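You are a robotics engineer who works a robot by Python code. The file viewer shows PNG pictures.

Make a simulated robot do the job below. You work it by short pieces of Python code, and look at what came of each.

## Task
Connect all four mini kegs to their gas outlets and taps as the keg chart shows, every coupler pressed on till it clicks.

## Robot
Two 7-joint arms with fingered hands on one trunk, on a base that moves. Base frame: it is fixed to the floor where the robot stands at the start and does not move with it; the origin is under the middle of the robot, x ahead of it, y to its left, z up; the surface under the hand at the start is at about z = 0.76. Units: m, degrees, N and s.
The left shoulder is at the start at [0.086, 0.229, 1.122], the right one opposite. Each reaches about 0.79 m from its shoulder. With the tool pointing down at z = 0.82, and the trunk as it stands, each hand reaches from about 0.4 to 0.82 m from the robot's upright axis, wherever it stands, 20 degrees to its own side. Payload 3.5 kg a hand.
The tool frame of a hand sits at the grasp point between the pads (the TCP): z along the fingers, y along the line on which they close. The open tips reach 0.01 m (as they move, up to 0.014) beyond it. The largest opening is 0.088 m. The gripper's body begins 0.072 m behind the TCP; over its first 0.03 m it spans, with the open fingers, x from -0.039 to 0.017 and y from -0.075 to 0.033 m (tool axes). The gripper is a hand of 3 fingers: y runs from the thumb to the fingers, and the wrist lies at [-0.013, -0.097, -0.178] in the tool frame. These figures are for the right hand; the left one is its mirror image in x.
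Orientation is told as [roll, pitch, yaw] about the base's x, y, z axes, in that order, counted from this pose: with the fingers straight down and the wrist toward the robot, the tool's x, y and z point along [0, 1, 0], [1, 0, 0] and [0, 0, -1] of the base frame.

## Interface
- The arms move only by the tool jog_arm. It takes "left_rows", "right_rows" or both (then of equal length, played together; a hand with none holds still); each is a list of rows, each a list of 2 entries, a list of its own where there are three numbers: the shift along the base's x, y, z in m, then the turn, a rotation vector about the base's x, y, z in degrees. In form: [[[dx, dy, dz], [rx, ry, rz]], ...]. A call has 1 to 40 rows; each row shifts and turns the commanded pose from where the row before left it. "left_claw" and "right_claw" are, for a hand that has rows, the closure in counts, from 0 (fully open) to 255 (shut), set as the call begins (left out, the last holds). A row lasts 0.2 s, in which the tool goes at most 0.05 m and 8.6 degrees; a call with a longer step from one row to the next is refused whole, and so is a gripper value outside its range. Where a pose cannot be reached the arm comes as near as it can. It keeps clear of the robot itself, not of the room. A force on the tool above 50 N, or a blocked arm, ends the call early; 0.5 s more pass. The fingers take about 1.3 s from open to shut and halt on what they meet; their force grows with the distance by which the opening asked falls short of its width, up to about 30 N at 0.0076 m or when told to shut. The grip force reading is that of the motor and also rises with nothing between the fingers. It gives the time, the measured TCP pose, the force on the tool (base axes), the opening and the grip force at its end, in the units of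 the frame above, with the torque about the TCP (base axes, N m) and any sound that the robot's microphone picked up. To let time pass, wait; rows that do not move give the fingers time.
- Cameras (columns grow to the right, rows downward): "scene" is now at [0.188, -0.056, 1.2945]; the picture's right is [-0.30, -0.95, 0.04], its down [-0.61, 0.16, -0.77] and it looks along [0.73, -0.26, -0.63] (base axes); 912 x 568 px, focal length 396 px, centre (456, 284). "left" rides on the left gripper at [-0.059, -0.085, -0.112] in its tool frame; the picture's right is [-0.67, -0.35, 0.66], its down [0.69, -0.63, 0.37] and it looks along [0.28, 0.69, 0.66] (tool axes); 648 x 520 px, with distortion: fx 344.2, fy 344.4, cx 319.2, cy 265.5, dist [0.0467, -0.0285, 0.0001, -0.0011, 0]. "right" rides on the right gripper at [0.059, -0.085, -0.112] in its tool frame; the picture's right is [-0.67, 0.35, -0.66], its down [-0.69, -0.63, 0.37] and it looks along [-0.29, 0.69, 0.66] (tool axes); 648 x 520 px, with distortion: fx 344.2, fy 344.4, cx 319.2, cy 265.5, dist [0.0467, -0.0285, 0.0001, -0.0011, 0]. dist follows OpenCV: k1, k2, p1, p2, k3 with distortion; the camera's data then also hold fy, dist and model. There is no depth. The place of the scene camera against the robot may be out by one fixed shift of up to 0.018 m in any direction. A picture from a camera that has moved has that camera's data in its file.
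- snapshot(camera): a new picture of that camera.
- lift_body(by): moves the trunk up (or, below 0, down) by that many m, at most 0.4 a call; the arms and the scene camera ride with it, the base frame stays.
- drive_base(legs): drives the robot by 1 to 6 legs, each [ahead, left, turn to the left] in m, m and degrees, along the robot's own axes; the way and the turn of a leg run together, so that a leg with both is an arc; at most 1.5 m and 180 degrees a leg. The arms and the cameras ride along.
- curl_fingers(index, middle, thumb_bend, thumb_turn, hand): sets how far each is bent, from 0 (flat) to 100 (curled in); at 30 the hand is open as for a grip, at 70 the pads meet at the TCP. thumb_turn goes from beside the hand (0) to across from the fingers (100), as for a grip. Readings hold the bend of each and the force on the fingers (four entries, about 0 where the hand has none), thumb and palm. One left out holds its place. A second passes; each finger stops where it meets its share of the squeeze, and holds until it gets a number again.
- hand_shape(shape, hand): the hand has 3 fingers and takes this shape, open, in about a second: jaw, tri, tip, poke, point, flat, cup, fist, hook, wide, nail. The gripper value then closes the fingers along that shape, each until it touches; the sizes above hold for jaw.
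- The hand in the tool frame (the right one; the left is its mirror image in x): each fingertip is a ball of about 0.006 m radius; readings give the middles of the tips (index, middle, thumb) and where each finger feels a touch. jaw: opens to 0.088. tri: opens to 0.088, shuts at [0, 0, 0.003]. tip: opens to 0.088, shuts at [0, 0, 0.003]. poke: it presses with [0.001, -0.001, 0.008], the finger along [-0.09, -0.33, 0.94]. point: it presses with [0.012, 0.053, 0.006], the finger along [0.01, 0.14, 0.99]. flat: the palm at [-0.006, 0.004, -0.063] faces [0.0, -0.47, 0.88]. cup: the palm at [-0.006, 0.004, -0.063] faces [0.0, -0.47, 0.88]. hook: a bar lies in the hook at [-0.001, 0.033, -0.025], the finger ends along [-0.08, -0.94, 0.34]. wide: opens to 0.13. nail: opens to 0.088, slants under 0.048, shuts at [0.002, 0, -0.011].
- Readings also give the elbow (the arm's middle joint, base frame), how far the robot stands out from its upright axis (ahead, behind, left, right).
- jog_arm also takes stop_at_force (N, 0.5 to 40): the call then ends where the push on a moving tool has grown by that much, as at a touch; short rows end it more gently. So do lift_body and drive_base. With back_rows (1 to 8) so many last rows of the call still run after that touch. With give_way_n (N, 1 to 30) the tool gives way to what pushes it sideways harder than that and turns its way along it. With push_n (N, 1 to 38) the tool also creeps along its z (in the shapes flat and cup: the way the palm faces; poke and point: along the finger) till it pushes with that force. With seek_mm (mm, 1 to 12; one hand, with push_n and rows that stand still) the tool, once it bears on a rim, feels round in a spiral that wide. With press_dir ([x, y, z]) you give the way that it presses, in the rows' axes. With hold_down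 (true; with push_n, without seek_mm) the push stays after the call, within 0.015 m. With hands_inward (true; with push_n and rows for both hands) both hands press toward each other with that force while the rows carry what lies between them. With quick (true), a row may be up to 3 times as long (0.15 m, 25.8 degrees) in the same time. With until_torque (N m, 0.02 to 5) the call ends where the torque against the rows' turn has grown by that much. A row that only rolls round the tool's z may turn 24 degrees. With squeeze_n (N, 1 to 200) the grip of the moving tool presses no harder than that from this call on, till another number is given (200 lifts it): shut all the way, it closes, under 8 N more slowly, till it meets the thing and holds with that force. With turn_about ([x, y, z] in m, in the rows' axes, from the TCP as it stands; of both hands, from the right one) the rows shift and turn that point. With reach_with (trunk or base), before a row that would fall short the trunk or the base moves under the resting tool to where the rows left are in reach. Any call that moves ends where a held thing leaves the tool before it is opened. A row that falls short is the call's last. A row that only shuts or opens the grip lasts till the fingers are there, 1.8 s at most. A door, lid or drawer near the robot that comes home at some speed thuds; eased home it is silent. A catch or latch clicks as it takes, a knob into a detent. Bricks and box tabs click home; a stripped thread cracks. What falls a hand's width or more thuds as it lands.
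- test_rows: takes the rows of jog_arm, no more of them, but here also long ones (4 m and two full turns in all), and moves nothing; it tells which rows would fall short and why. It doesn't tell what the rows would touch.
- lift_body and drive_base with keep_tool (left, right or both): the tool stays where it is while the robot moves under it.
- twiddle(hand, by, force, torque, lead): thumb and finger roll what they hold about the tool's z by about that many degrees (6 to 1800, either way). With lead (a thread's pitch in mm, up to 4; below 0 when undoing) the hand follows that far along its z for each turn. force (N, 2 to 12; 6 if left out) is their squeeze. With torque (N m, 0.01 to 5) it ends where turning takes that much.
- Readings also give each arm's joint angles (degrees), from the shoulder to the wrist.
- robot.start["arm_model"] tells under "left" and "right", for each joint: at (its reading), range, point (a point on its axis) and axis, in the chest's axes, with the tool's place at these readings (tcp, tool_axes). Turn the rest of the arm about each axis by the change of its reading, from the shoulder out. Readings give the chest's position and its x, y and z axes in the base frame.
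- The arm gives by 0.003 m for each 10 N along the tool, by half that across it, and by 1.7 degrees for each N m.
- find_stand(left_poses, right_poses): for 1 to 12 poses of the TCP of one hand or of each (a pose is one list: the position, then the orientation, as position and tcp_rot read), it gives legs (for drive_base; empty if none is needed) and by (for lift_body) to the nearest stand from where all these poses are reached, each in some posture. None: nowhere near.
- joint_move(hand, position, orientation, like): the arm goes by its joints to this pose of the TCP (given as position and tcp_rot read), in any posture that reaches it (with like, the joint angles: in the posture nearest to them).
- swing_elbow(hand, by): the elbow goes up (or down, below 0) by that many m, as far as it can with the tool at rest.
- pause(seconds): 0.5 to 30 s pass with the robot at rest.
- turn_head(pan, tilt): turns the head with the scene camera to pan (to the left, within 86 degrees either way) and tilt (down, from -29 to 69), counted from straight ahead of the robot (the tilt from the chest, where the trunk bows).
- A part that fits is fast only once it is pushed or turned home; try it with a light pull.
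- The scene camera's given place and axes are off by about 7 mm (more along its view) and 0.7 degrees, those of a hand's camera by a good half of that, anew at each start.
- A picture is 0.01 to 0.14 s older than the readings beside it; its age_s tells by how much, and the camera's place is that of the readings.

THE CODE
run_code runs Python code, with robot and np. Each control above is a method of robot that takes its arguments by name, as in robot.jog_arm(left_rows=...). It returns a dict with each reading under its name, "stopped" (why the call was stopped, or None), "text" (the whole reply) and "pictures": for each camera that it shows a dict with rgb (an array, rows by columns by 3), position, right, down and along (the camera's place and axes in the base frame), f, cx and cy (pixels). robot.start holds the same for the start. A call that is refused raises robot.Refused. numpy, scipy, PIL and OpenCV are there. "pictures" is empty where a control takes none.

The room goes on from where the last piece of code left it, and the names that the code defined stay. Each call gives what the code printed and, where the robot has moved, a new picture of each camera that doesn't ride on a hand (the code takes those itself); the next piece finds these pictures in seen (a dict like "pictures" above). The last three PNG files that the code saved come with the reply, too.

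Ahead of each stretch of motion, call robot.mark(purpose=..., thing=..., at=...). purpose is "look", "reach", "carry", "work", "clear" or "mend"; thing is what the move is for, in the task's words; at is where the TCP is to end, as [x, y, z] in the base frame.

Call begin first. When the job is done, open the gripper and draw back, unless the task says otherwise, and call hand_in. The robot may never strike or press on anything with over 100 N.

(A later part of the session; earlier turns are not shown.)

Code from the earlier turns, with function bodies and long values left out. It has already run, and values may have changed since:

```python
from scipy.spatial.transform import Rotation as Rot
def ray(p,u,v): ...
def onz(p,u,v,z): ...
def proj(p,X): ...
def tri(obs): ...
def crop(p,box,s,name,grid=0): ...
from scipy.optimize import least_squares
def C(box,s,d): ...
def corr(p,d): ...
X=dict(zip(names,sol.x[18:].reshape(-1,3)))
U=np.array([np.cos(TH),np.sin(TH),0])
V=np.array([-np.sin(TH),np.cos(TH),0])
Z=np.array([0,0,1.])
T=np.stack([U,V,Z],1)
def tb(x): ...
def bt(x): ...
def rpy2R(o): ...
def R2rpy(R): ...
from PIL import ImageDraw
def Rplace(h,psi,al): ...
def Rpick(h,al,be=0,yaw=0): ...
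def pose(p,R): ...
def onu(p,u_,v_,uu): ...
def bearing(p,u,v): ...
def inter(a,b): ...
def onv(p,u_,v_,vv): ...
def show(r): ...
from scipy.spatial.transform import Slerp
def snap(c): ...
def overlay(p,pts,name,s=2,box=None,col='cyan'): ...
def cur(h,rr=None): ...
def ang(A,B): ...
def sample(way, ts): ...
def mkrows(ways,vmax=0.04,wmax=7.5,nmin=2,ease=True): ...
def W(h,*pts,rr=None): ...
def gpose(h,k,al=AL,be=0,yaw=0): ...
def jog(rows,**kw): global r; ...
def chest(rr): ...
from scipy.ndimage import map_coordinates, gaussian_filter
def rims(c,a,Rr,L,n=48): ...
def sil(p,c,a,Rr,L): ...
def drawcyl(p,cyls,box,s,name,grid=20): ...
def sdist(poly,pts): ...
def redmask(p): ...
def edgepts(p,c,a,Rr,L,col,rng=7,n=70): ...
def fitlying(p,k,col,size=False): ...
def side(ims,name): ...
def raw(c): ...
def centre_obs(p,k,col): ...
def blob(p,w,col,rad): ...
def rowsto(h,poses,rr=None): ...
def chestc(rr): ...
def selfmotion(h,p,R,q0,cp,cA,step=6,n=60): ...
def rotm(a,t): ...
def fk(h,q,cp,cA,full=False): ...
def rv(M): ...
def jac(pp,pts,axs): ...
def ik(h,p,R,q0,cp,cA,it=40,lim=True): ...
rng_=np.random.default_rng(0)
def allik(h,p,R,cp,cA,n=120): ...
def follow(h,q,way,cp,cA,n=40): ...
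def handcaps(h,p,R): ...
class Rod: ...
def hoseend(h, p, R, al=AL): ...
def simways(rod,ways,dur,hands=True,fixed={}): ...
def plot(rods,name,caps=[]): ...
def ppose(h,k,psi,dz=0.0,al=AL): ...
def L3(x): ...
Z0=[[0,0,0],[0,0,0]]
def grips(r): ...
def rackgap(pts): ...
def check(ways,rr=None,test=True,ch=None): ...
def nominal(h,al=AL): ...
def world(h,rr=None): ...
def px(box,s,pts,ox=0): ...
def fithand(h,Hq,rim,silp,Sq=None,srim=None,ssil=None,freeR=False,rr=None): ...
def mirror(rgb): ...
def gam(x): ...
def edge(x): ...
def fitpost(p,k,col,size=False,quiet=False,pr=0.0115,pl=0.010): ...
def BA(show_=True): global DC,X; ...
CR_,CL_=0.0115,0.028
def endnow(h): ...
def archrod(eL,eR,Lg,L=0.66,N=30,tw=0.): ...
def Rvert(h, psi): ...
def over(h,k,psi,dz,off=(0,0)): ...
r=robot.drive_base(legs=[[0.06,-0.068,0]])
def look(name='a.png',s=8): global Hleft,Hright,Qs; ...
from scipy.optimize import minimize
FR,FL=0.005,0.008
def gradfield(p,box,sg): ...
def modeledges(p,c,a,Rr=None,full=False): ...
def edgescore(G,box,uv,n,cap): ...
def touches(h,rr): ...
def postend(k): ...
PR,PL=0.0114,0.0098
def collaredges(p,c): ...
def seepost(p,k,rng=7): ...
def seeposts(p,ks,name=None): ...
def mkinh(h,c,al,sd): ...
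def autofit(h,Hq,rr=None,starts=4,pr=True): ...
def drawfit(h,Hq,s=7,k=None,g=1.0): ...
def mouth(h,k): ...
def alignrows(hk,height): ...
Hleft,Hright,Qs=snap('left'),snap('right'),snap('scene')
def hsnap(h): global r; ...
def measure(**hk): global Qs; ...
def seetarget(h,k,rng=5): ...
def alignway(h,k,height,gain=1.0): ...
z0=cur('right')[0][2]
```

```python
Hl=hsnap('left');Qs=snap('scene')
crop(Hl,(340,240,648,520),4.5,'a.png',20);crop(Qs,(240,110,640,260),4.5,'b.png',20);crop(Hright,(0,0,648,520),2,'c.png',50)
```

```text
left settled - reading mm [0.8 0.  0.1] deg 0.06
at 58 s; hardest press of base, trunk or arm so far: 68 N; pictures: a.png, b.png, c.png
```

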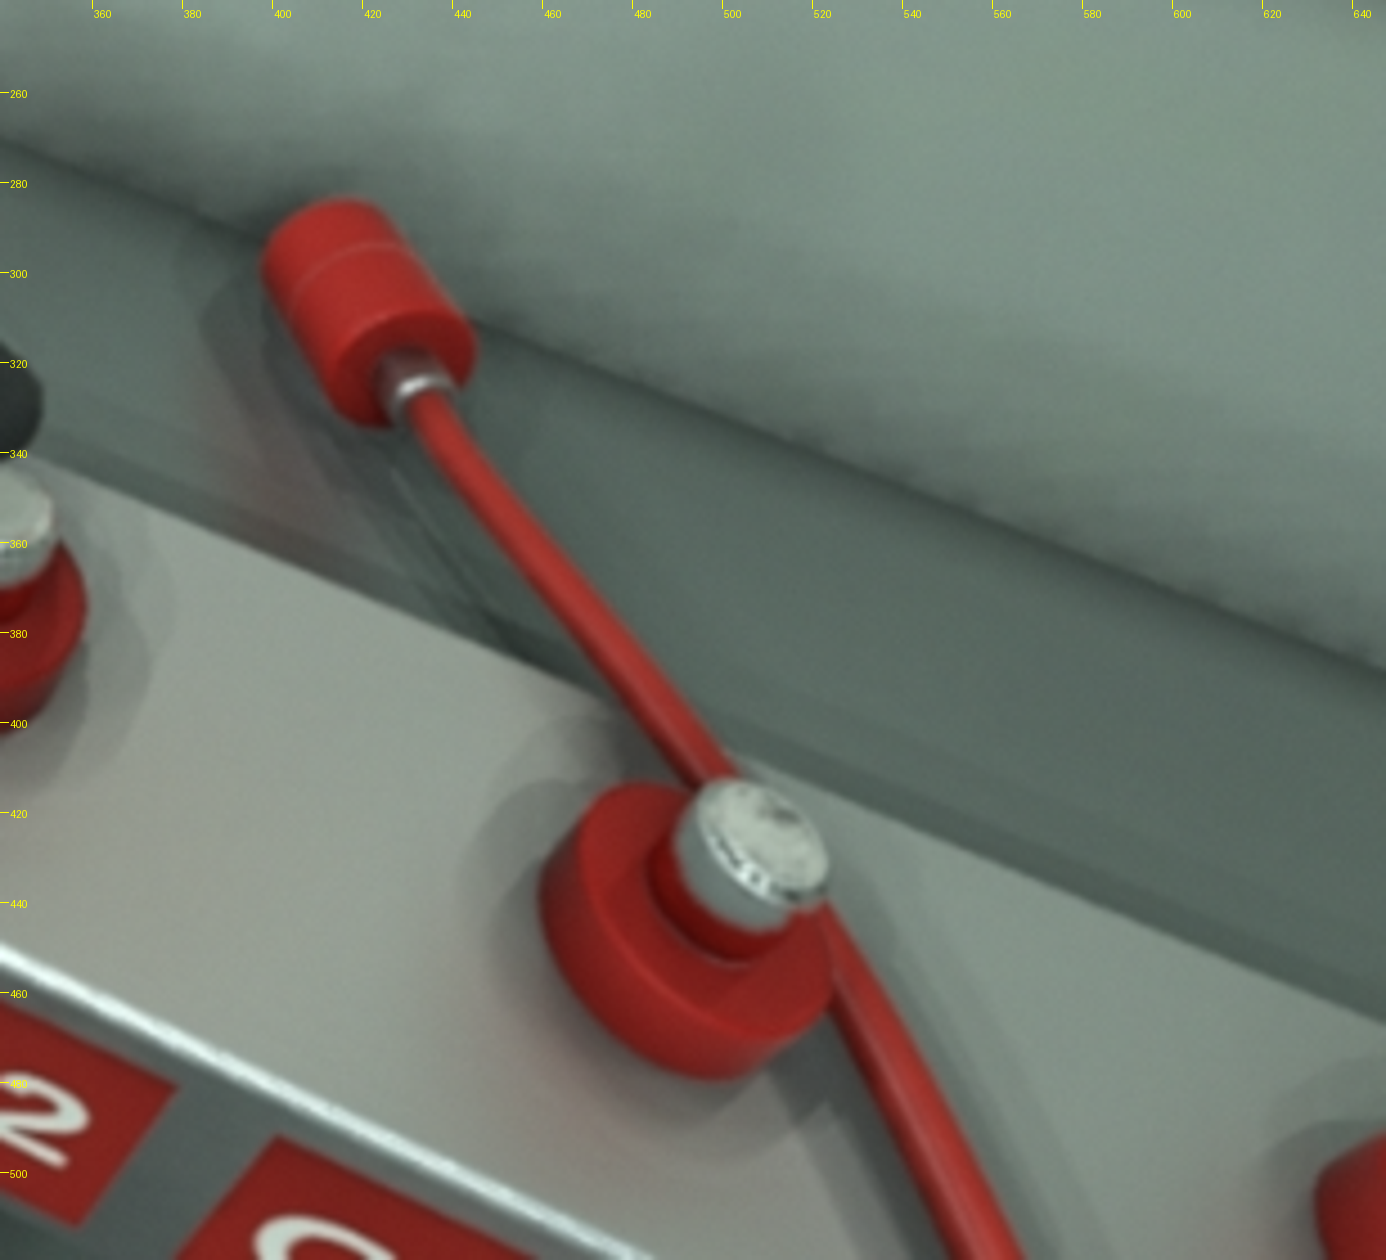

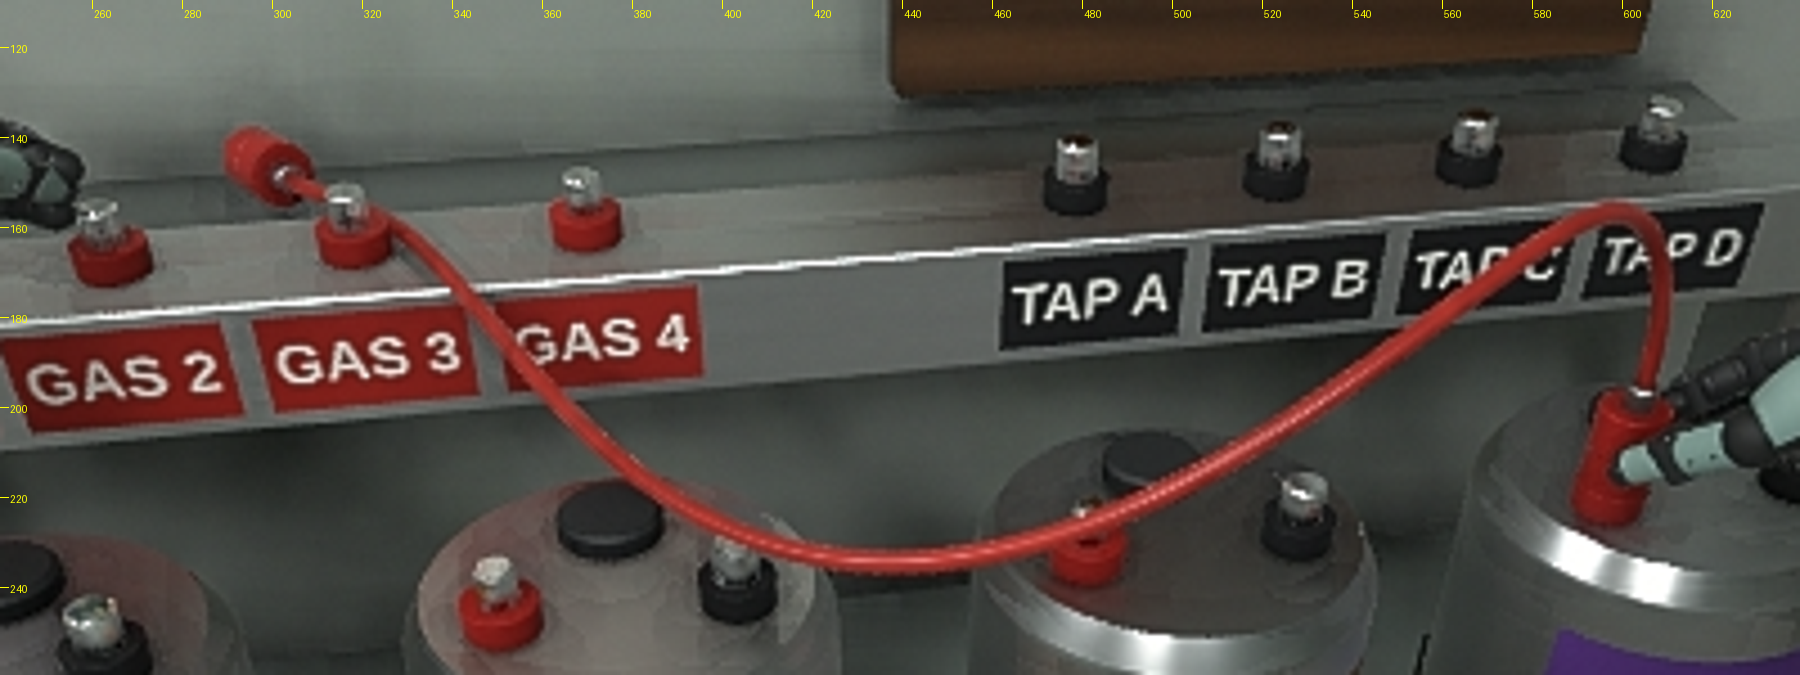

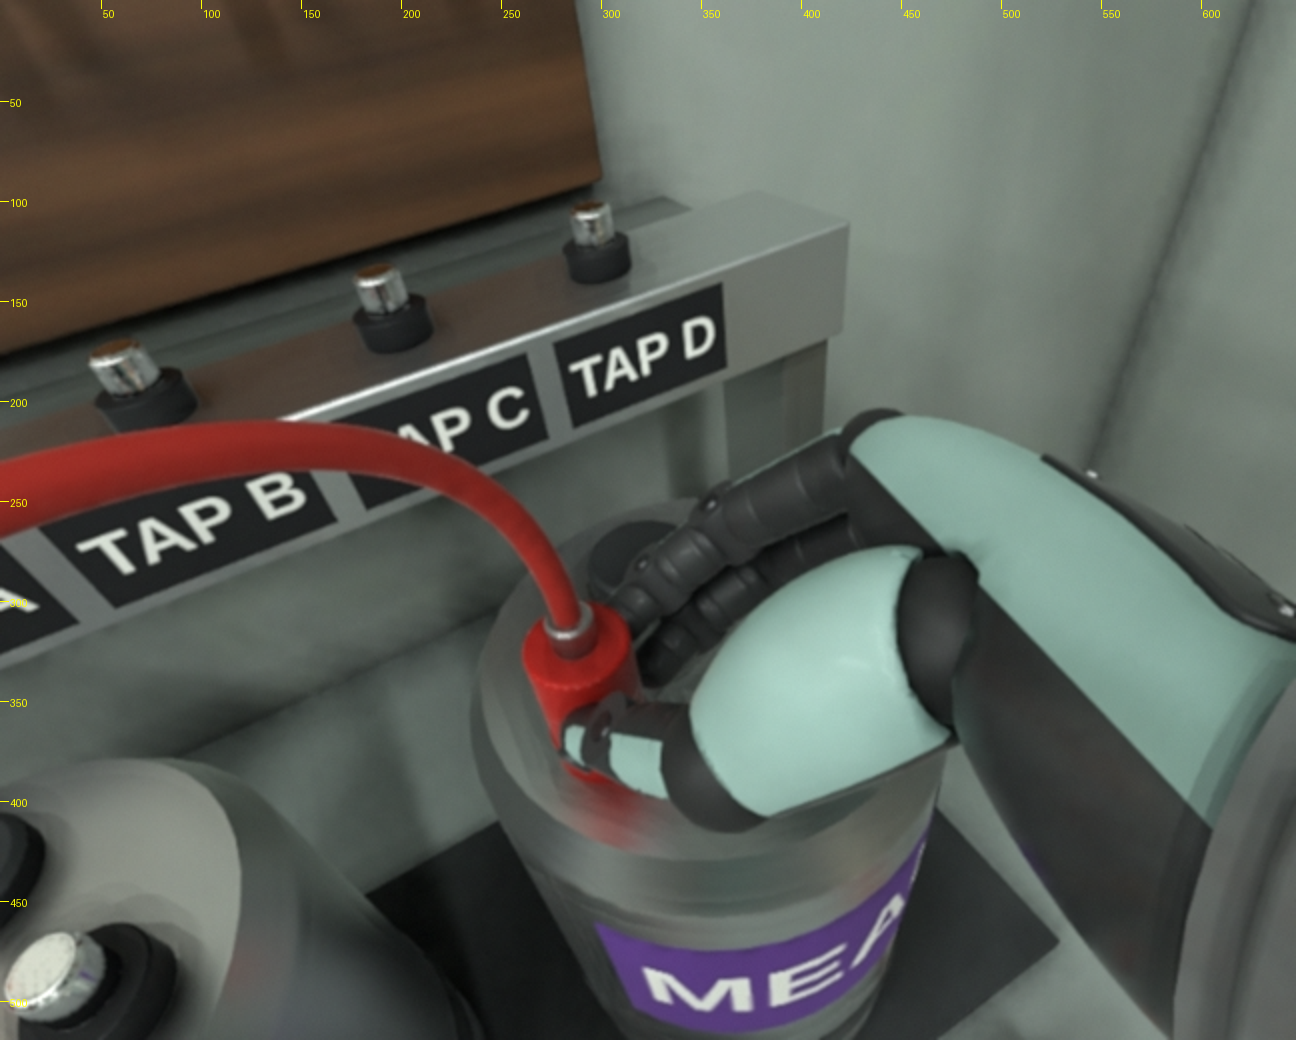

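```python
def fitfree(views,c0,a0,full=True):
    e1=np.cross(a0,[0.2,0.3,0.93]);e1/=np.linalg.norm(e1);e2=np.cross(a0,e1)
    def mk(x):
        a=a0+np.radians(3*x[3])*e1+np.radians(3*x[4])*e2;return c0+x[:3]/1000,a/np.linalg.norm(a)
    bs=[]
    for p in views:
        u,v=proj(p,c0)[0].astype(int);m=80 if 'dist' in p else 40;bs.append((max(u-m,0),max(v-m,0),min(u+m,p['rgb'].shape[1]),min(v+m,p['rgb'].shape[0])))
    best=[];GG={sg:[gradfield(p,b,sg*(1 if 'dist' in p else .7)) for p,b in zip(views,bs)] for sg in (2.5,1.0)}
    for i in range(5):
        x=rng_.normal(0,2,5)*(i>0)
        for sg in (2.5,1.0):
            s=minimize(lambda x:-sum(edgescore(g,b,*modeledges(p,*mk(x),full=full),0.03) for p,g,b in zip(views,GG[sg],bs)),x,method='Nelder-Mead',options=dict(initial_simplex=np.vstack([x,x+np.eye(5)*1.5]),xatol=0.03,fatol=0.02,maxfev=400));x=s.x
        best.append((s.fun,x))
    best.sort(key=lambda b:b[0]);c,a=mk(best[0][1]);print('centre',np.round(tb(c),4),'toward hose',np.round(tb(a),3),np.round([b[0] for b in best],1))
    ims=[]
    for p,b in zip(views,bs):
        s=600/(b[2]-b[0]);im=crop(p,b,s,'/tmp/t.jpg',20);d=ImageDraw.Draw(im)
        for x,y in (modeledges(p,c,a,full=full)[0]-b[:2]+.5)*s: d.ellipse([x-1.2,y-1.2,x+1.2,y+1.2],fill='yellow')
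        ims.append(im)
    side(ims,'a.png');return c,a
c0,e=tri([(Hl,*px((340,240),4.5,[(368,312)])[0]),(Qs,*px((240,110),4.5,[(268,166)])[0])]);print(tb(c0),e)
f0,e=tri([(Hl,*px((340,240),4.5,[(424,397)])[0]),(Qs,*px((240,110),4.5,[(291,181)])[0])]);print(tb(f0),e)
cL,aL=fitfree([Hl,Qs],c0,bt([-0.85,-0.52,0.0]))
for z in (1.0,1.005,1.011): print('ledge/wall line',z,tb(onz(Hl,*px((340,240),4.5,[(1000,528)])[0],z)),tb(onz(Qs,*px((240,110),4.5,[(600,146)])[0],z)))
print('manifold back edge',tb(onz(Hl,*px((340,240),4.5,[(1000,868)])[0],1.0113)),'front',tb(onz(Hl,*px((340,240),4.5,[(300,1092)])[0],1.0113)))
sp=px((240,110),4.5,[(400,222),(470,300),(560,405),(660,492),(780,545),(900,560),(1020,545),(1150,497),(1280,425),(1400,345),(1520,250),(1610,212),(1660,270),(1650,370)])
lp=px((340,240),4.5,[(560,583),(700,765),(850,950),(990,1250)])
rp=px((0,0),2,[(0,497),(120,460),(250,444),(380,452),(470,487),(540,555)])
from scipy.interpolate import CubicSpline
top=X['MRc']+(PL/2+CL_+FL)*Z;e0=cL+aL*(CL_/2+FL)
def curve(x):
    K=np.vstack([e0,x.reshape(-1,3),top]);s=np.linspace(0,1,len(K));return CubicSpline(s,K,bc_type=((1,aL*0.66),(1,-Z*0.66)))(np.linspace(0,1,200))
init=np.array([bt(w) for w in ([0.95,0.145,1.017],[0.87,0.095,1.01],[0.81,0.04,1.0],[0.77,-0.04,1.02],[0.77,-0.12,1.05],[0.78,-0.2,1.07])])
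def pd(P,pts):
    A,B=P[:-1],P[1:];out=[]
    for w in pts:
        t=np.clip(((w-A)*(B-A)).sum(1)/((B-A)**2).sum(1),0,1);out.append(np.linalg.norm(w-A-t[:,None]*(B-A),axis=1).min())
    return np.array(out)
def f(x):
    Cv=curve(x);seg=np.linalg.norm(np.diff(Cv,axis=0),axis=1);k2=np.diff(Cv,2,axis=0)*199**2/0.66**2
    return np.r_[pd(proj(Qs,Cv),sp),pd(proj(Hl,Cv[:60]),lp)/2,pd(proj(Hright,Cv[150:]),rp)/3,(seg[::4]*199/0.66-1)*10,(k2[::5]*0.03).ravel()]
s=least_squares(f,init.ravel());HC=curve(s.x);print(np.round(s.fun[:24],1),np.linalg.norm(np.diff(HC,axis=0),axis=1).sum())
for i in range(0,200,12): print(round(i*0.66/199,3),np.round(tb(HC[i]),3))
```

```text
[1.03078463 0.18576737 1.00335773] [array([-0.2,  0.1]), array([ 0. , -0.1])]
[1.01550952 0.17663978 1.00397857] [array([-0.6,  0.3]), array([ 0.1, -0.2])]
centre [1.034  0.1857 1.001 ] toward hose [-0.878 -0.466  0.112] [-455.1 -455.1 -455.1 -455.1 -455.1]
ledge/wall line 1.0 [1.0427789  0.08922416 1.        ] [1.03847538 0.06616547 1.        ]
ledge/wall line 1.005 [1.03576918 0.09377038 1.005     ] [1.02650027 0.06640325 1.005     ]
ledge/wall line 1.011 [1.02735752 0.09922584 1.011     ] [1.01213015 0.0666886  1.011     ]
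manifold back edge [0.96800404 0.11279342 1.0113    ] front [0.91124865 0.18403721 1.0113    ]
[0.9 0.3 0.3 0.  0.1 0.  0.  0.2 0.1 0.6 1.2 0.3 0.4 1.5 0.3 0.9 1.  0.6
 1.  0.2 0.3 0.5 0.2 0.1] 0.6539128908519332
0.0 [1.015 0.175 1.003]
0.04 [0.98  0.157 1.011]
0.08 [0.946 0.138 1.017]
0.119 [0.914 0.119 1.011]
0.159 [0.883 0.1   0.995]
0.199 [0.852 0.079 0.981]
0.239 [0.822 0.054 0.975]
0.279 [0.794 0.027 0.978]
0.318 [ 0.769 -0.002  0.988]
0.358 [ 0.749 -0.032  1.004]
0.398 [ 0.735 -0.062  1.025]
0.438 [ 0.73  -0.093  1.048]
0.478 [ 0.735 -0.127  1.068]
0.517 [ 0.751 -0.163  1.079]
0.557 [ 0.771 -0.197  1.076]
0.597 [ 0.789 -0.224  1.057]
0.637 [ 0.801 -0.241  1.025]
at 58 s; hardest press of base, trunk or arm so far: 68 N; pictures: a.png
```

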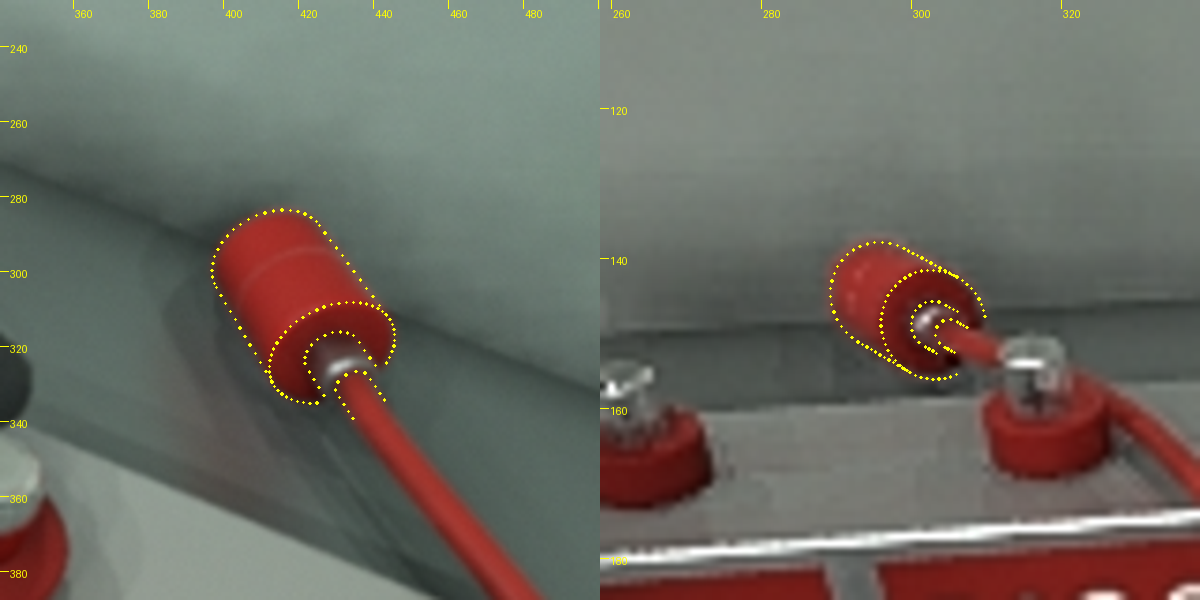

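```python
def Rhose(yaw,al):
    t=np.cos(np.radians(yaw))*U+np.sin(np.radians(yaw))*V;al=np.radians(al);z=-Z*np.cos(al)+t*np.sin(al);x=t*np.cos(al)+Z*np.sin(al);return np.stack([x,np.cross(z,x),z],1)
def back(h,d,up=0.0):
    p,R=cur(h);f=R[:,2]*[1,1,0];f/=np.linalg.norm(f);return p-f*d+up*Z,R
ways={'right':W('right',(0.2,*back('right',0.045,0.02)),(0.55,bt([0.69,-0.22,1.14]),Slerp([0,1],Rot.from_matrix([cur('right')[1],Rhose(42,20)]))(0.4).as_matrix()),(0.85,bt([0.77,-0.01,1.11]),Rhose(42,20)),(1,bt([0.805,0.035,1.06]),Rhose(42,20))),
      'left':W('left',(0.2,*back('left',0.05,0.025)),(1,bt([0.70,0.29,1.06]),Rplace('left',65,18)))}
res=check(ways)
ways2={'right':W('right',*[(t*0.7,p,R) for t,p,R in ways['right'][1:]],(0.8,bt([0.83,0.06,0.985]),Rhose(42,20)),(0.9,bt([0.80,0.05,1.15]),Rhose(45,45)),(1,bt([0.67,0.03,1.24]),Rhose(65,25)))}
_=check(ways2)
```

```text
right end q [  85.  -13.   18.   81.   10. -137.  102.] err 0.0 elbow [0.51 0.02 1.  ] min|q6| 110.0 minz elbow 0.89 rack gap 0.223
left end q [ 40.  70. -15. 130.  53. -52. 137.] err 0.0 elbow [0.37 0.62 1.02] min|q6| 52.0 minz elbow 1.02 
every row is in reach
right end q [ 123.  -23.   55.   96.   11. -164.   79.] err 0.014 elbow [0.46 0.1  1.15] min|q6| 110.0 minz elbow 0.89 rack gap 0.223
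Traceback (most recent call last):
  File "code65", line 10, in <module>
    _=check(ways2)
  File "code37", line 13, in check
    if test: print(robot.test_rows(**mkrows(ways))['text'].split('\nleft fingertips')[0].split('\nright fingertips')[0])
                   ~~~~~~~~~~~~~~~^^^^^^^^^^^^^^^^
Refused: the rows must be a list of 1 to 40 entries
at 58 s; hardest press of base, trunk or arm so far: 68 N; pictures: scene
```

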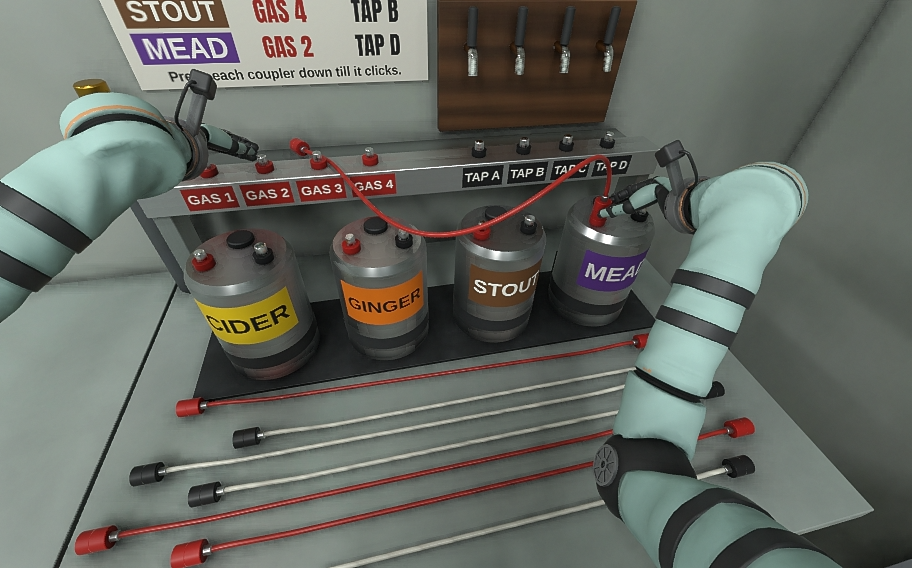

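```python
def Rhose(yaw,al,be=0):
    t=np.cos(np.radians(yaw))*U+np.sin(np.radians(yaw))*V;al=np.radians(al);z=-Z*np.cos(al)+t*np.sin(al);x=t*np.cos(al)+Z*np.sin(al)
    return rotm(-t,np.radians(be))@np.stack([x,np.cross(z,x),z],1)
def check(ways,rr=None,test=True,ch=None):
    rr=rr or r;cp,cA=ch or chestc(rr);res={}
    for h,w in ways.items():
        o=follow(h,rr[h+'_joint angles'],w,cp,cA,n=50);Q=np.array([x[0] for x in o]);res[h]=o
        print(h,'end q',np.round(Q[-1]),'err',round(max(x[1] for x in o),3),'elbow',np.round(tb(o[-1][2][3]),2),'|q6|',np.round([abs(Q[:,5]).min(),abs(Q[:,5]).max()]),'max q7',np.round(Q[:,6].max()),'minz elbow',np.round(min(x[2][3][2] for x in o),2),('rack gap %.3f'%min(rackgap(x[2]) for x in o)) if h=='right' else '')
    if test:
        rows=mkrows(ways)
        if len(list(rows.values())[0])>40: rows=mkrows(ways,vmax=0.1,wmax=20)
        print(robot.test_rows(**rows)['text'].split('\nleft fingertips')[0].split('\nright fingertips')[0])
    return res
print(np.round(T.T@Rhose(70,20,45),2))
ways2={'right':W('right',*[(t*0.7,p,R) for t,p,R in ways['right'][1:]],(0.8,bt([0.83,0.06,0.985]),Rhose(42,20)),(0.9,bt([0.80,0.05,1.15]),Rhose(50,45,15)),(1,bt([0.70,0.03,1.24]),Rhose(72,25,45)))}
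_=check(ways2)
```

```text
[[ 0.09  0.66  0.74]
 [ 0.97 -0.24  0.09]
 [ 0.24  0.71 -0.66]]
right end q [  82.   -2.    2.  122.   29. -132.   69.] err 0.0 elbow [ 0.52 -0.03  1.  ] |q6| [110. 164.] max q7 104.0 minz elbow 0.89 rack gap 0.223
every row is in reach
at 58 s; hardest press of base, trunk or arm so far: 68 N; pictures: scene
```

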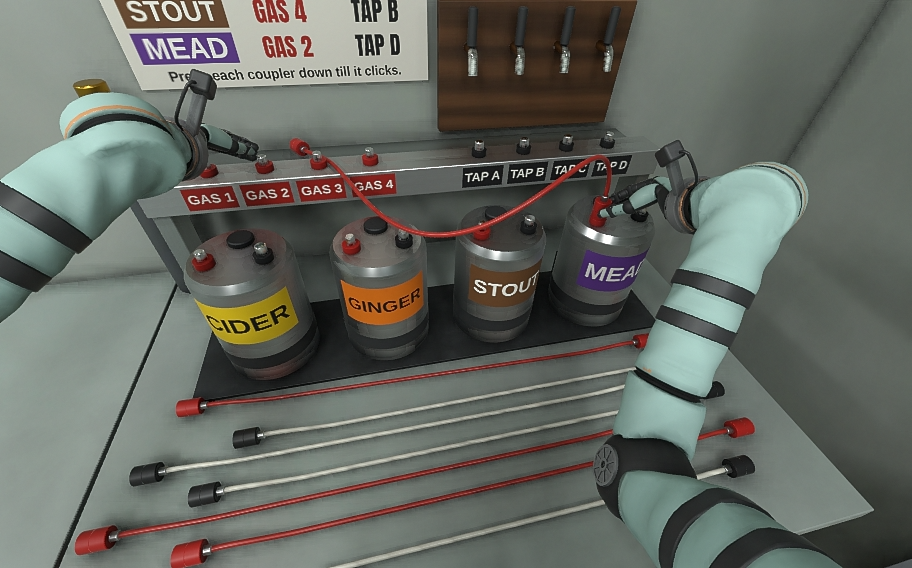

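```python
robot.mark(purpose='clear',thing="coupler on the Mead keg's red post",at=L3(back('right',0.045,0.02)[0]))
d=back('left',0.03,0.02)[0]-cur('left')[0]
jog(dict(right_rows=[Z0]*4,left_rows=[[L3(d/4),[0,0,0]]]*4),right_claw=130);print(r['right_opening'],r['right_ft_force'],r['stopped'])
if r['right_opening']>0.033:
    robot.mark(purpose='mend',thing='hose of the loose red coupler',at=L3(bt([0.805,0.035,1.06])))
    ways={'right':W('right',(0.2,*back('right',0.045,0.02)),*ways['right'][2:]),'left':W('left',(0.2,*back('left',0.04,0.015)),(1,bt([0.70,0.29,1.06]),Rplace('left',65,18)))}
    jog(mkrows(ways),left_claw=110);show(r)
    Hl=hsnap('left');Hr=hsnap('right');Qs=snap('scene')
    overlay(Hl,HC[::6],'a.png');overlay(Hr,HC[::6],'b.png');overlay(Qs,HC[::6],'c.png',s=3.5,box=(180,90,680,290))
```

```text
0.0413 [-0.4, -0.3, -1.1] None
t 66.2 stopped None
left uvz [0.6985 0.2899 1.062 ] rot [-71.9, -0.3, 7.3] F [-0.9  0.5 -0.2] open 0.0495 grip 0.0 elbow [0.349 0.634 1.007] q [39.6, 69.5, -14.2, 130.6, 53.5, -53.5, 136.4]
right uvz [0.8047 0.0372 1.0618] rot [20.2, 0.0, -65.4] F [ 0.2 -0.3 -0.1] open 0.0431 grip 0.0 elbow [ 0.507 -0.011  1.007] q [83.3, -1.3, 2.9, 80.8, 38.8, -150.9, 122.9]
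   left joints allow a turn about the tool's z of: [360.0, -50.0]
   right joints allow a turn about the tool's z of: [30.0, -160.0]
   trunk travel left (down, up): [-0.175, 0.28]
   robot x, y, heading: [0.1721, 0.0863, -17.7]
   stands out: [0.702, 0.256, 0.561, 0.328]
   chest position: [0.219, 0.0545, 1.0958]
   hardest press of base, trunk or arm so far: 68 N
   stops so far: 3
left settled - reading mm [ 1.3  0.4 -0.5] deg 0.07
right settled - reading mm [0.9 0.6 1.5] deg 0.12
at 66 s; hardest press of base, trunk or arm so far: 68 N; pictures: scene, a.png, b.png, c.png
```

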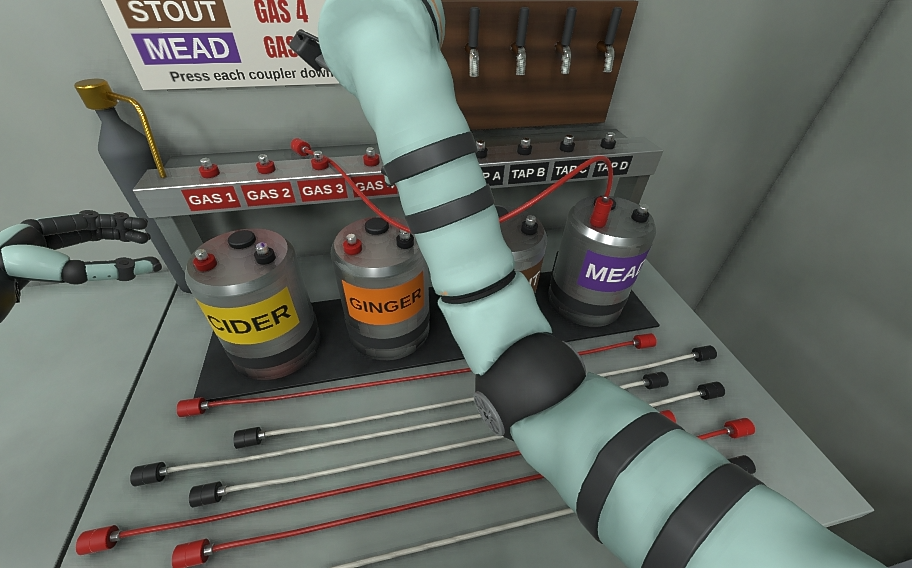

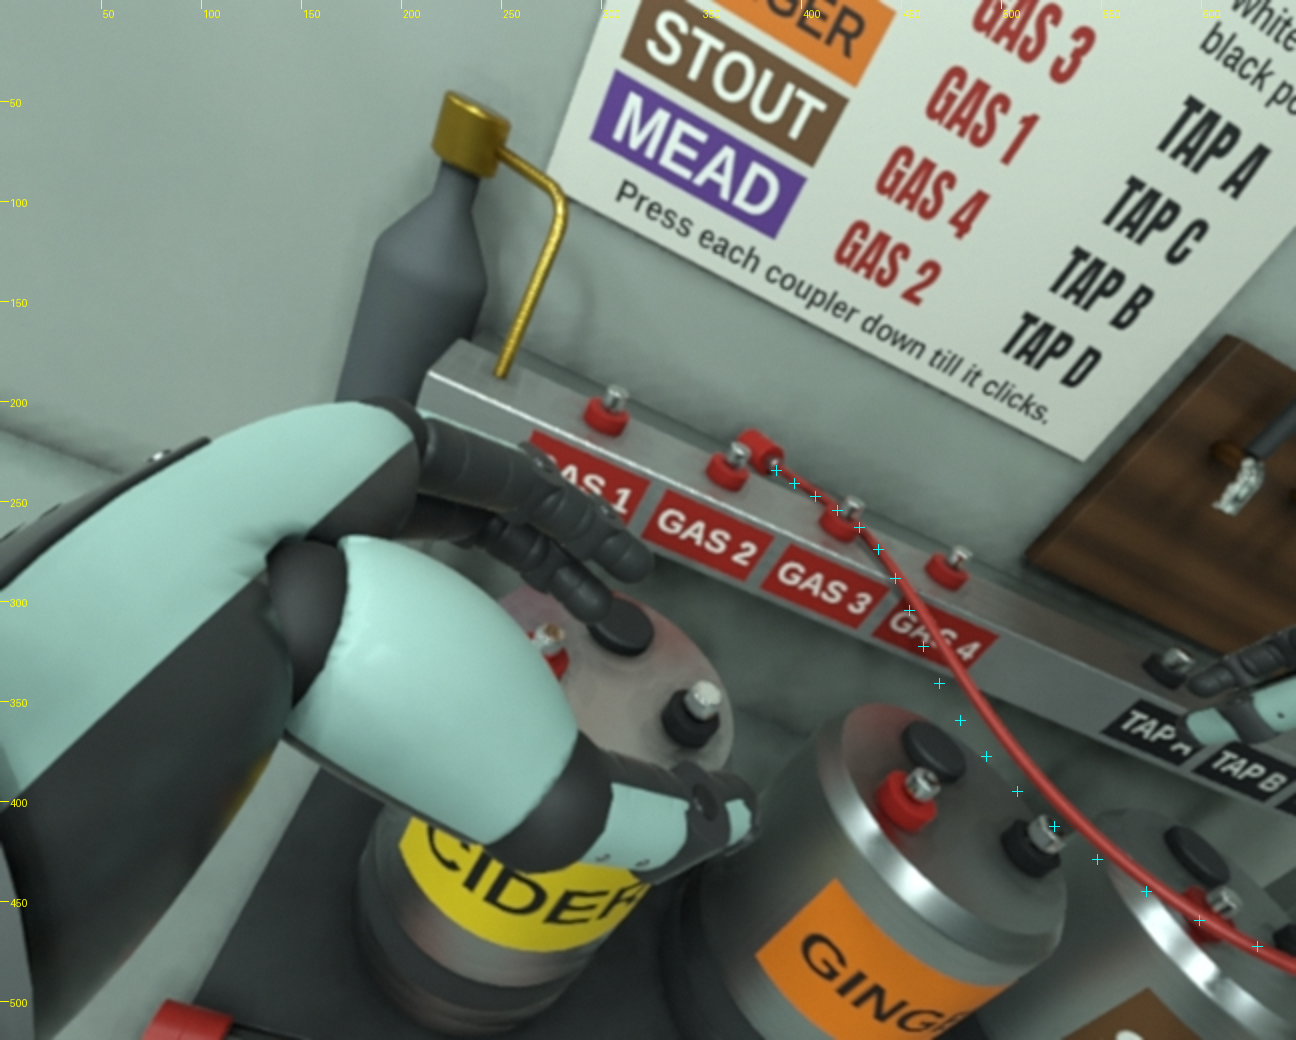

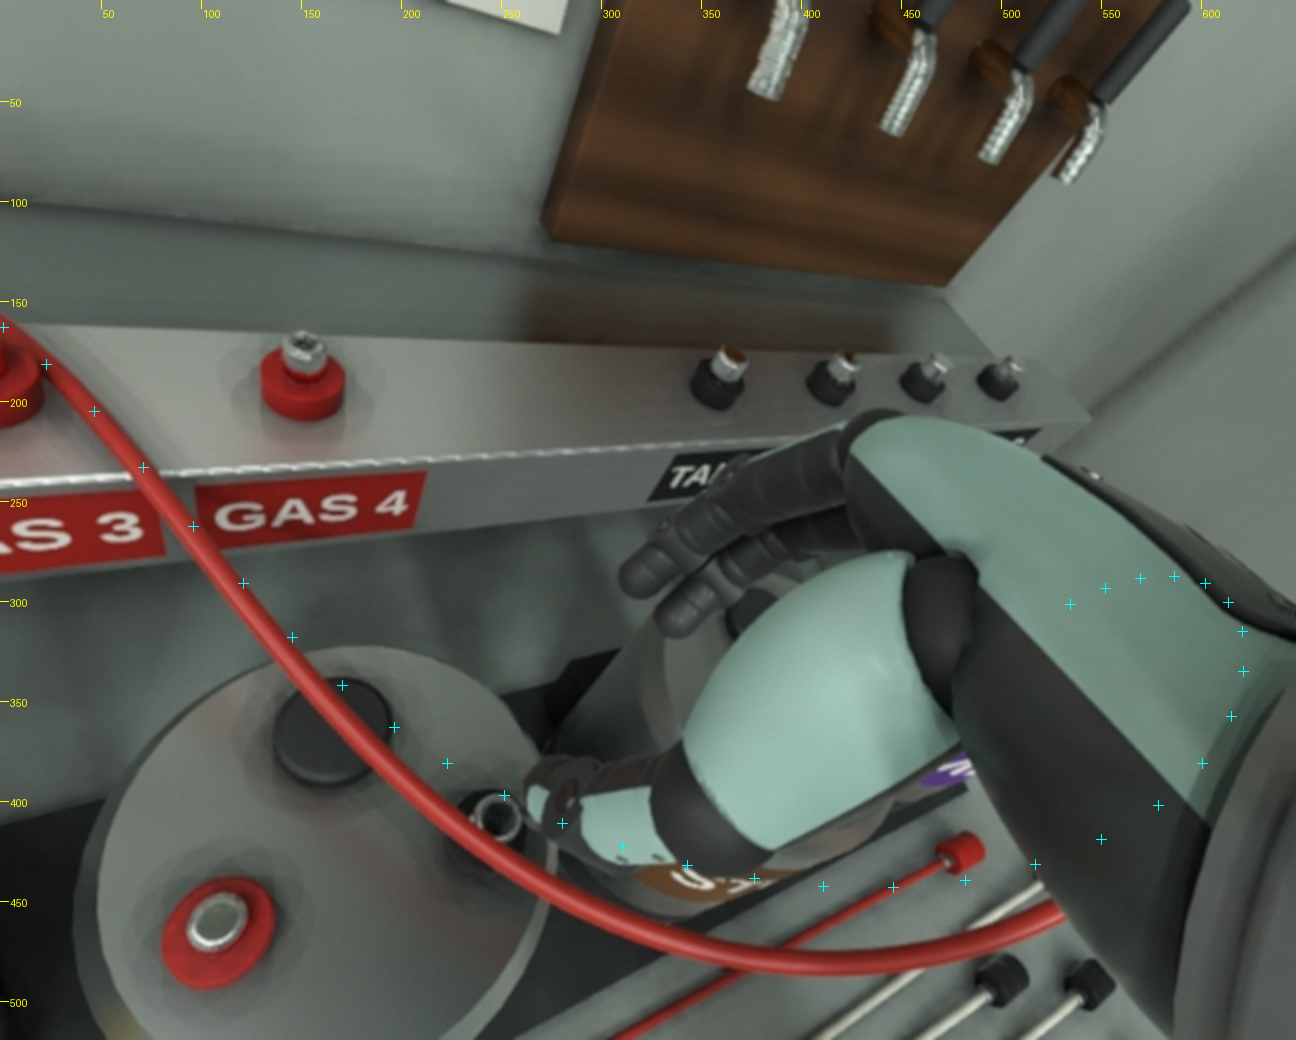

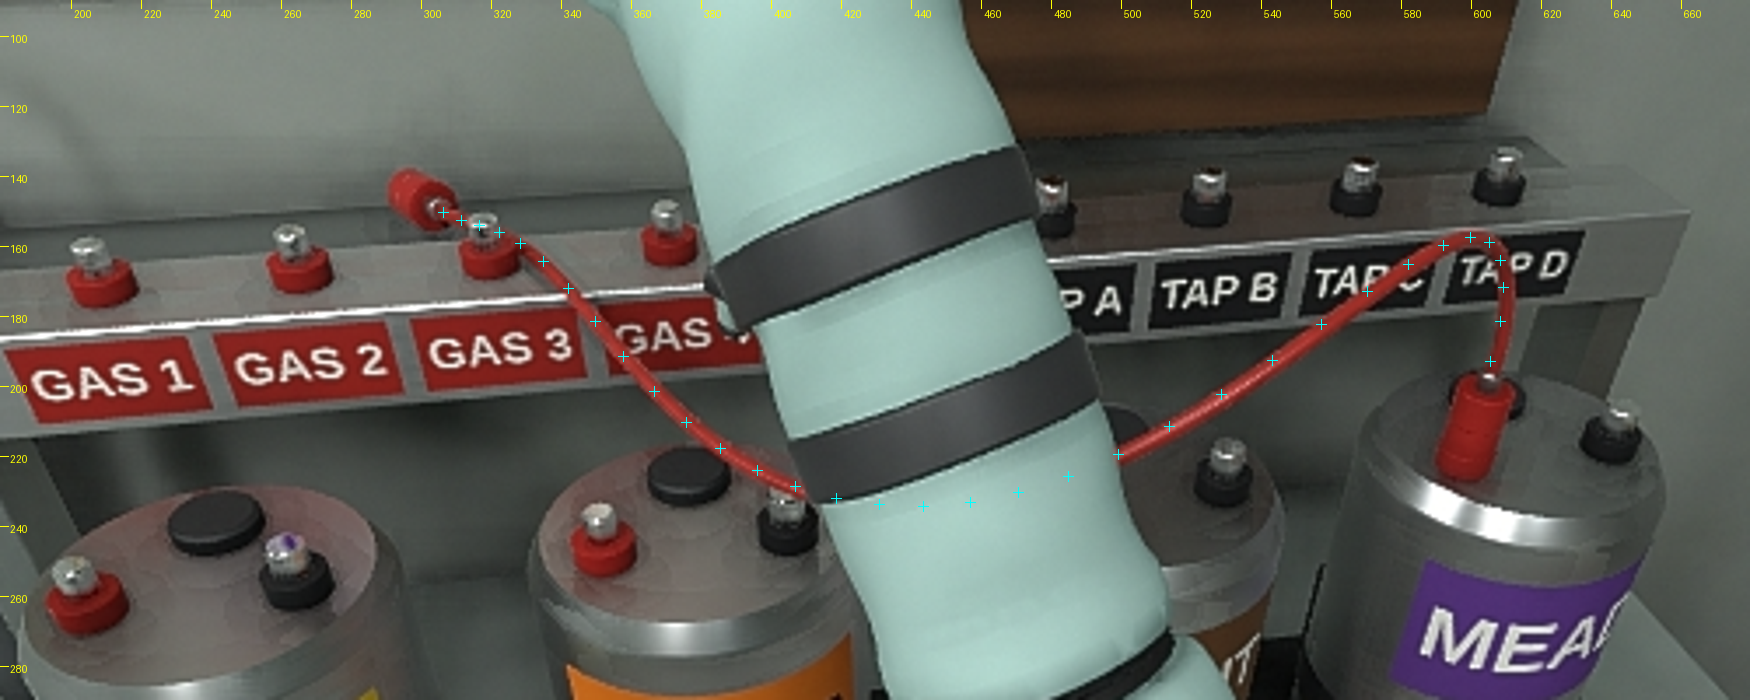

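```python
def refine(p,pts,w=9):
    F=gaussian_filter(p['rgb'][...,0].astype(float)-p['rgb'][...,1],0.8);out=[]
    for i,x in enumerate(pts):
        t=pts[min(i+1,len(pts)-1)]-pts[max(i-1,0)];n=np.array([t[1],-t[0]])/np.linalg.norm(t);ds=np.arange(-w,w+.01,.25)
        pr=map_coordinates(F,[x[1]+ds*n[1],x[0]+ds*n[0]],order=1);m=pr>(pr.max()+pr.min())/2*0.8;out.append(x+ds[m].mean()*n)
    return np.array(out)
lp2=refine(Hl,px((0,0),2,[(800,482),(878,548),(905,585),(965,678),(1010,745),(1065,808),(1130,867),(1170,897),(1260,950),(1290,965)]),6)
rp2=refine(Hr,px((0,0),2,[(70,385),(145,475),(235,588),(300,672),(390,768),(500,855),(620,922),(720,953),(830,965),(950,953),(1040,922)]),12)
def f(x):
    Cv=curve(x);seg=np.linalg.norm(np.diff(Cv,axis=0),axis=1);k2=np.diff(Cv,2,axis=0)*199**2/0.66**2
    return np.r_[pd(proj(Qs,Cv),sp),pd(proj(Hl,Cv[:140]),lp2),pd(proj(Hr,Cv[15:135]),rp2)/1.5,(seg[::4]*199/0.66-1)*5,(k2[::5]*0.02).ravel()]
s=least_squares(f,s.x);HC=curve(s.x);print(np.round(s.fun[:35],1),np.linalg.norm(np.diff(HC,axis=0),axis=1).sum())
for i in range(24,130,6): t=tb(HC[i+1]-HC[i-1]);t/=np.linalg.norm(t);print(i,round(i*0.66/199,3),np.round(tb(HC[i]),4),'yaw %.0f pitch %.0f'%(np.degrees(np.arctan2(-t[1],-t[0])),np.degrees(np.arcsin(-t[2]))))
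```

```text
[0.6 1.2 1.1 1.  0.1 0.1 0.2 0.1 0.1 0.5 0.5 0.2 0.4 0.4 2.1 0.1 0.3 0.5
 0.3 0.2 0.  0.  0.2 0.3 0.2 0.  0.3 0.4 0.2 0.2 0.1 0.1 0.1 0.1 0. ] 0.6599391578242337
24 0.08 [0.9493 0.1391 1.016 ] yaw 28 pitch -5
30 0.099 [0.9326 0.1305 1.0166] yaw 26 pitch 1
36 0.119 [0.915  0.1221 1.0151] yaw 25 pitch 7
42 0.139 [0.8968 0.1138 1.012 ] yaw 24 pitch 10
48 0.159 [0.8783 0.1053 1.008 ] yaw 25 pitch 12
54 0.179 [0.8597 0.0964 1.0038] yaw 26 pitch 11
60 0.199 [0.8414 0.087  1.    ] yaw 28 pitch 9
66 0.219 [0.8236 0.0769 0.9972] yaw 31 pitch 6
72 0.239 [0.8065 0.0659 0.9954] yaw 34 pitch 3
78 0.259 [0.7903 0.0541 0.995 ] yaw 38 pitch -1
84 0.279 [0.7753 0.0412 0.9961] yaw 43 pitch -6
90 0.298 [0.7617 0.0273 0.999 ] yaw 48 pitch -11
96 0.318 [0.7496 0.0124 1.0034] yaw 54 pitch -15
102 0.338 [ 0.7395 -0.0033  1.0093] yaw 60 pitch -20
108 0.358 [ 0.7313 -0.0197  1.0165] yaw 67 pitch -23
114 0.378 [ 0.7255 -0.0366  1.0248] yaw 75 pitch -27
120 0.398 [ 0.7222 -0.0538  1.034 ] yaw 83 pitch -29
126 0.418 [ 0.7214 -0.0712  1.0437] yaw 91 pitch -29
at 66 s; hardest press of base, trunk or arm so far: 68 N; pictures: none, as the robot has not moved
```

```python
Rp=Rhose(36,20);pp_=HC[68]-Rp@[-0.002,0,0.0005]
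ways={'right':W('right',(0.55,pp_+0.028*Z-0.003*U,Rp),(1,pp_,Rp))}
_=check(ways)
lift=[(bt([0.815,0.068,1.08]),Rhose(38,40,5)),(bt([0.785,0.055,1.17]),Rhose(48,48,20)),(bt([0.70,0.03,1.24]),Rhose(72,25,45))]
_=check({'right':W('right',(0.2,pp_,Rp),(0.45,*lift[0]),(0.7,*lift[1]),(1,*lift[2]))})
```

```text
right end q [  80.   -2.   -6.   72.   32. -140.  131.] err 0.0 elbow [ 0.52 -0.02  0.98] |q6| [140. 151.] max q7 131.0 minz elbow 0.98 rack gap 0.342
every row is in reach
right end q [  84.   19.  -11.  123.   52. -139.   97.] err 0.0 elbow [ 0.55 -0.12  1.03] |q6| [126. 151.] max q7 131.0 minz elbow 0.97 rack gap 0.311
every row is in reach
at 66 s; hardest press of base, trunk or arm so far: 68 N; pictures: scene
```

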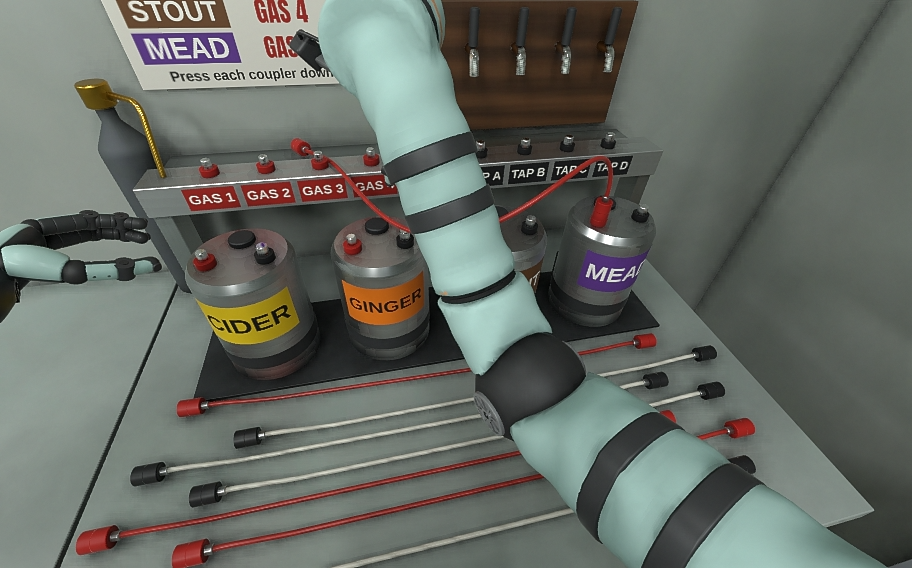

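```python
Rp=Rhose(34,15);pp_=HC[68]-Rp@[-0.002,0,0.0005]
ways={'right':W('right',(0.55,pp_+0.028*Z-0.003*U,Rp),(1,pp_,Rp))}
robot.mark(purpose='mend',thing='hose of the loose red coupler',at=L3(pp_))
jog(mkrows(ways,vmax=0.02),right_claw=160);show(r)
Hr=hsnap('right');Hl=hsnap('left');p,R=cur('right');print('hose in tool',np.round((HC[64:73:4]-p)@R*1000,1))
side([overlay(Hr,HC[50:90:2],'/tmp/t.jpg',s=5,box=(230,240,410,420)),overlay(Hl,HC[50:90:2],'/tmp/t.jpg',s=5,box=(430,290,610,470))],'a.png')
```

```text
t 67.8 stopped None
left uvz [0.6981 0.2898 1.0619] rot [-71.9, -0.3, 7.3] F [0.4 0.2 0.4] open 0.0495 grip 0.1 elbow [0.349 0.634 1.007] q [39.6, 69.6, -14.1, 130.7, 53.6, -53.6, 136.6]
right uvz [0.8198 0.0747 0.9951] rot [14.7, 0.1, -73.9] F [ 0.   0.9 -0.3] open 0.0309 grip 0.0 elbow [0.504 0.006 1.009] q [83.9, -3.8, -4.1, 65.2, 32.3, -144.3, 132.5]
   right joints allow a turn about the tool's z of: [30.0, -160.0]
   trunk travel left (down, up): [-0.175, 0.28]
   robot x, y, heading: [0.1721, 0.0863, -17.7]
   stands out: [0.71, 0.256, 0.562, 0.33]
   chest position: [0.2194, 0.0545, 1.0953]
   hardest press of base, trunk or arm so far: 68 N
   stops so far: 3
right settled - reading mm [-0.6  1.1 -0.7] deg 0.14
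left settled - reading mm [ 1.3  0.5 -0.5] deg 0.05
hose in tool [[ 11.6   1.9  -0.7]
 [ -2.    1.3  -2.6]
 [-15.3   1.1  -5.1]]
at 68 s; hardest press of base, trunk or arm so far: 68 N; pictures: scene, a.png
```

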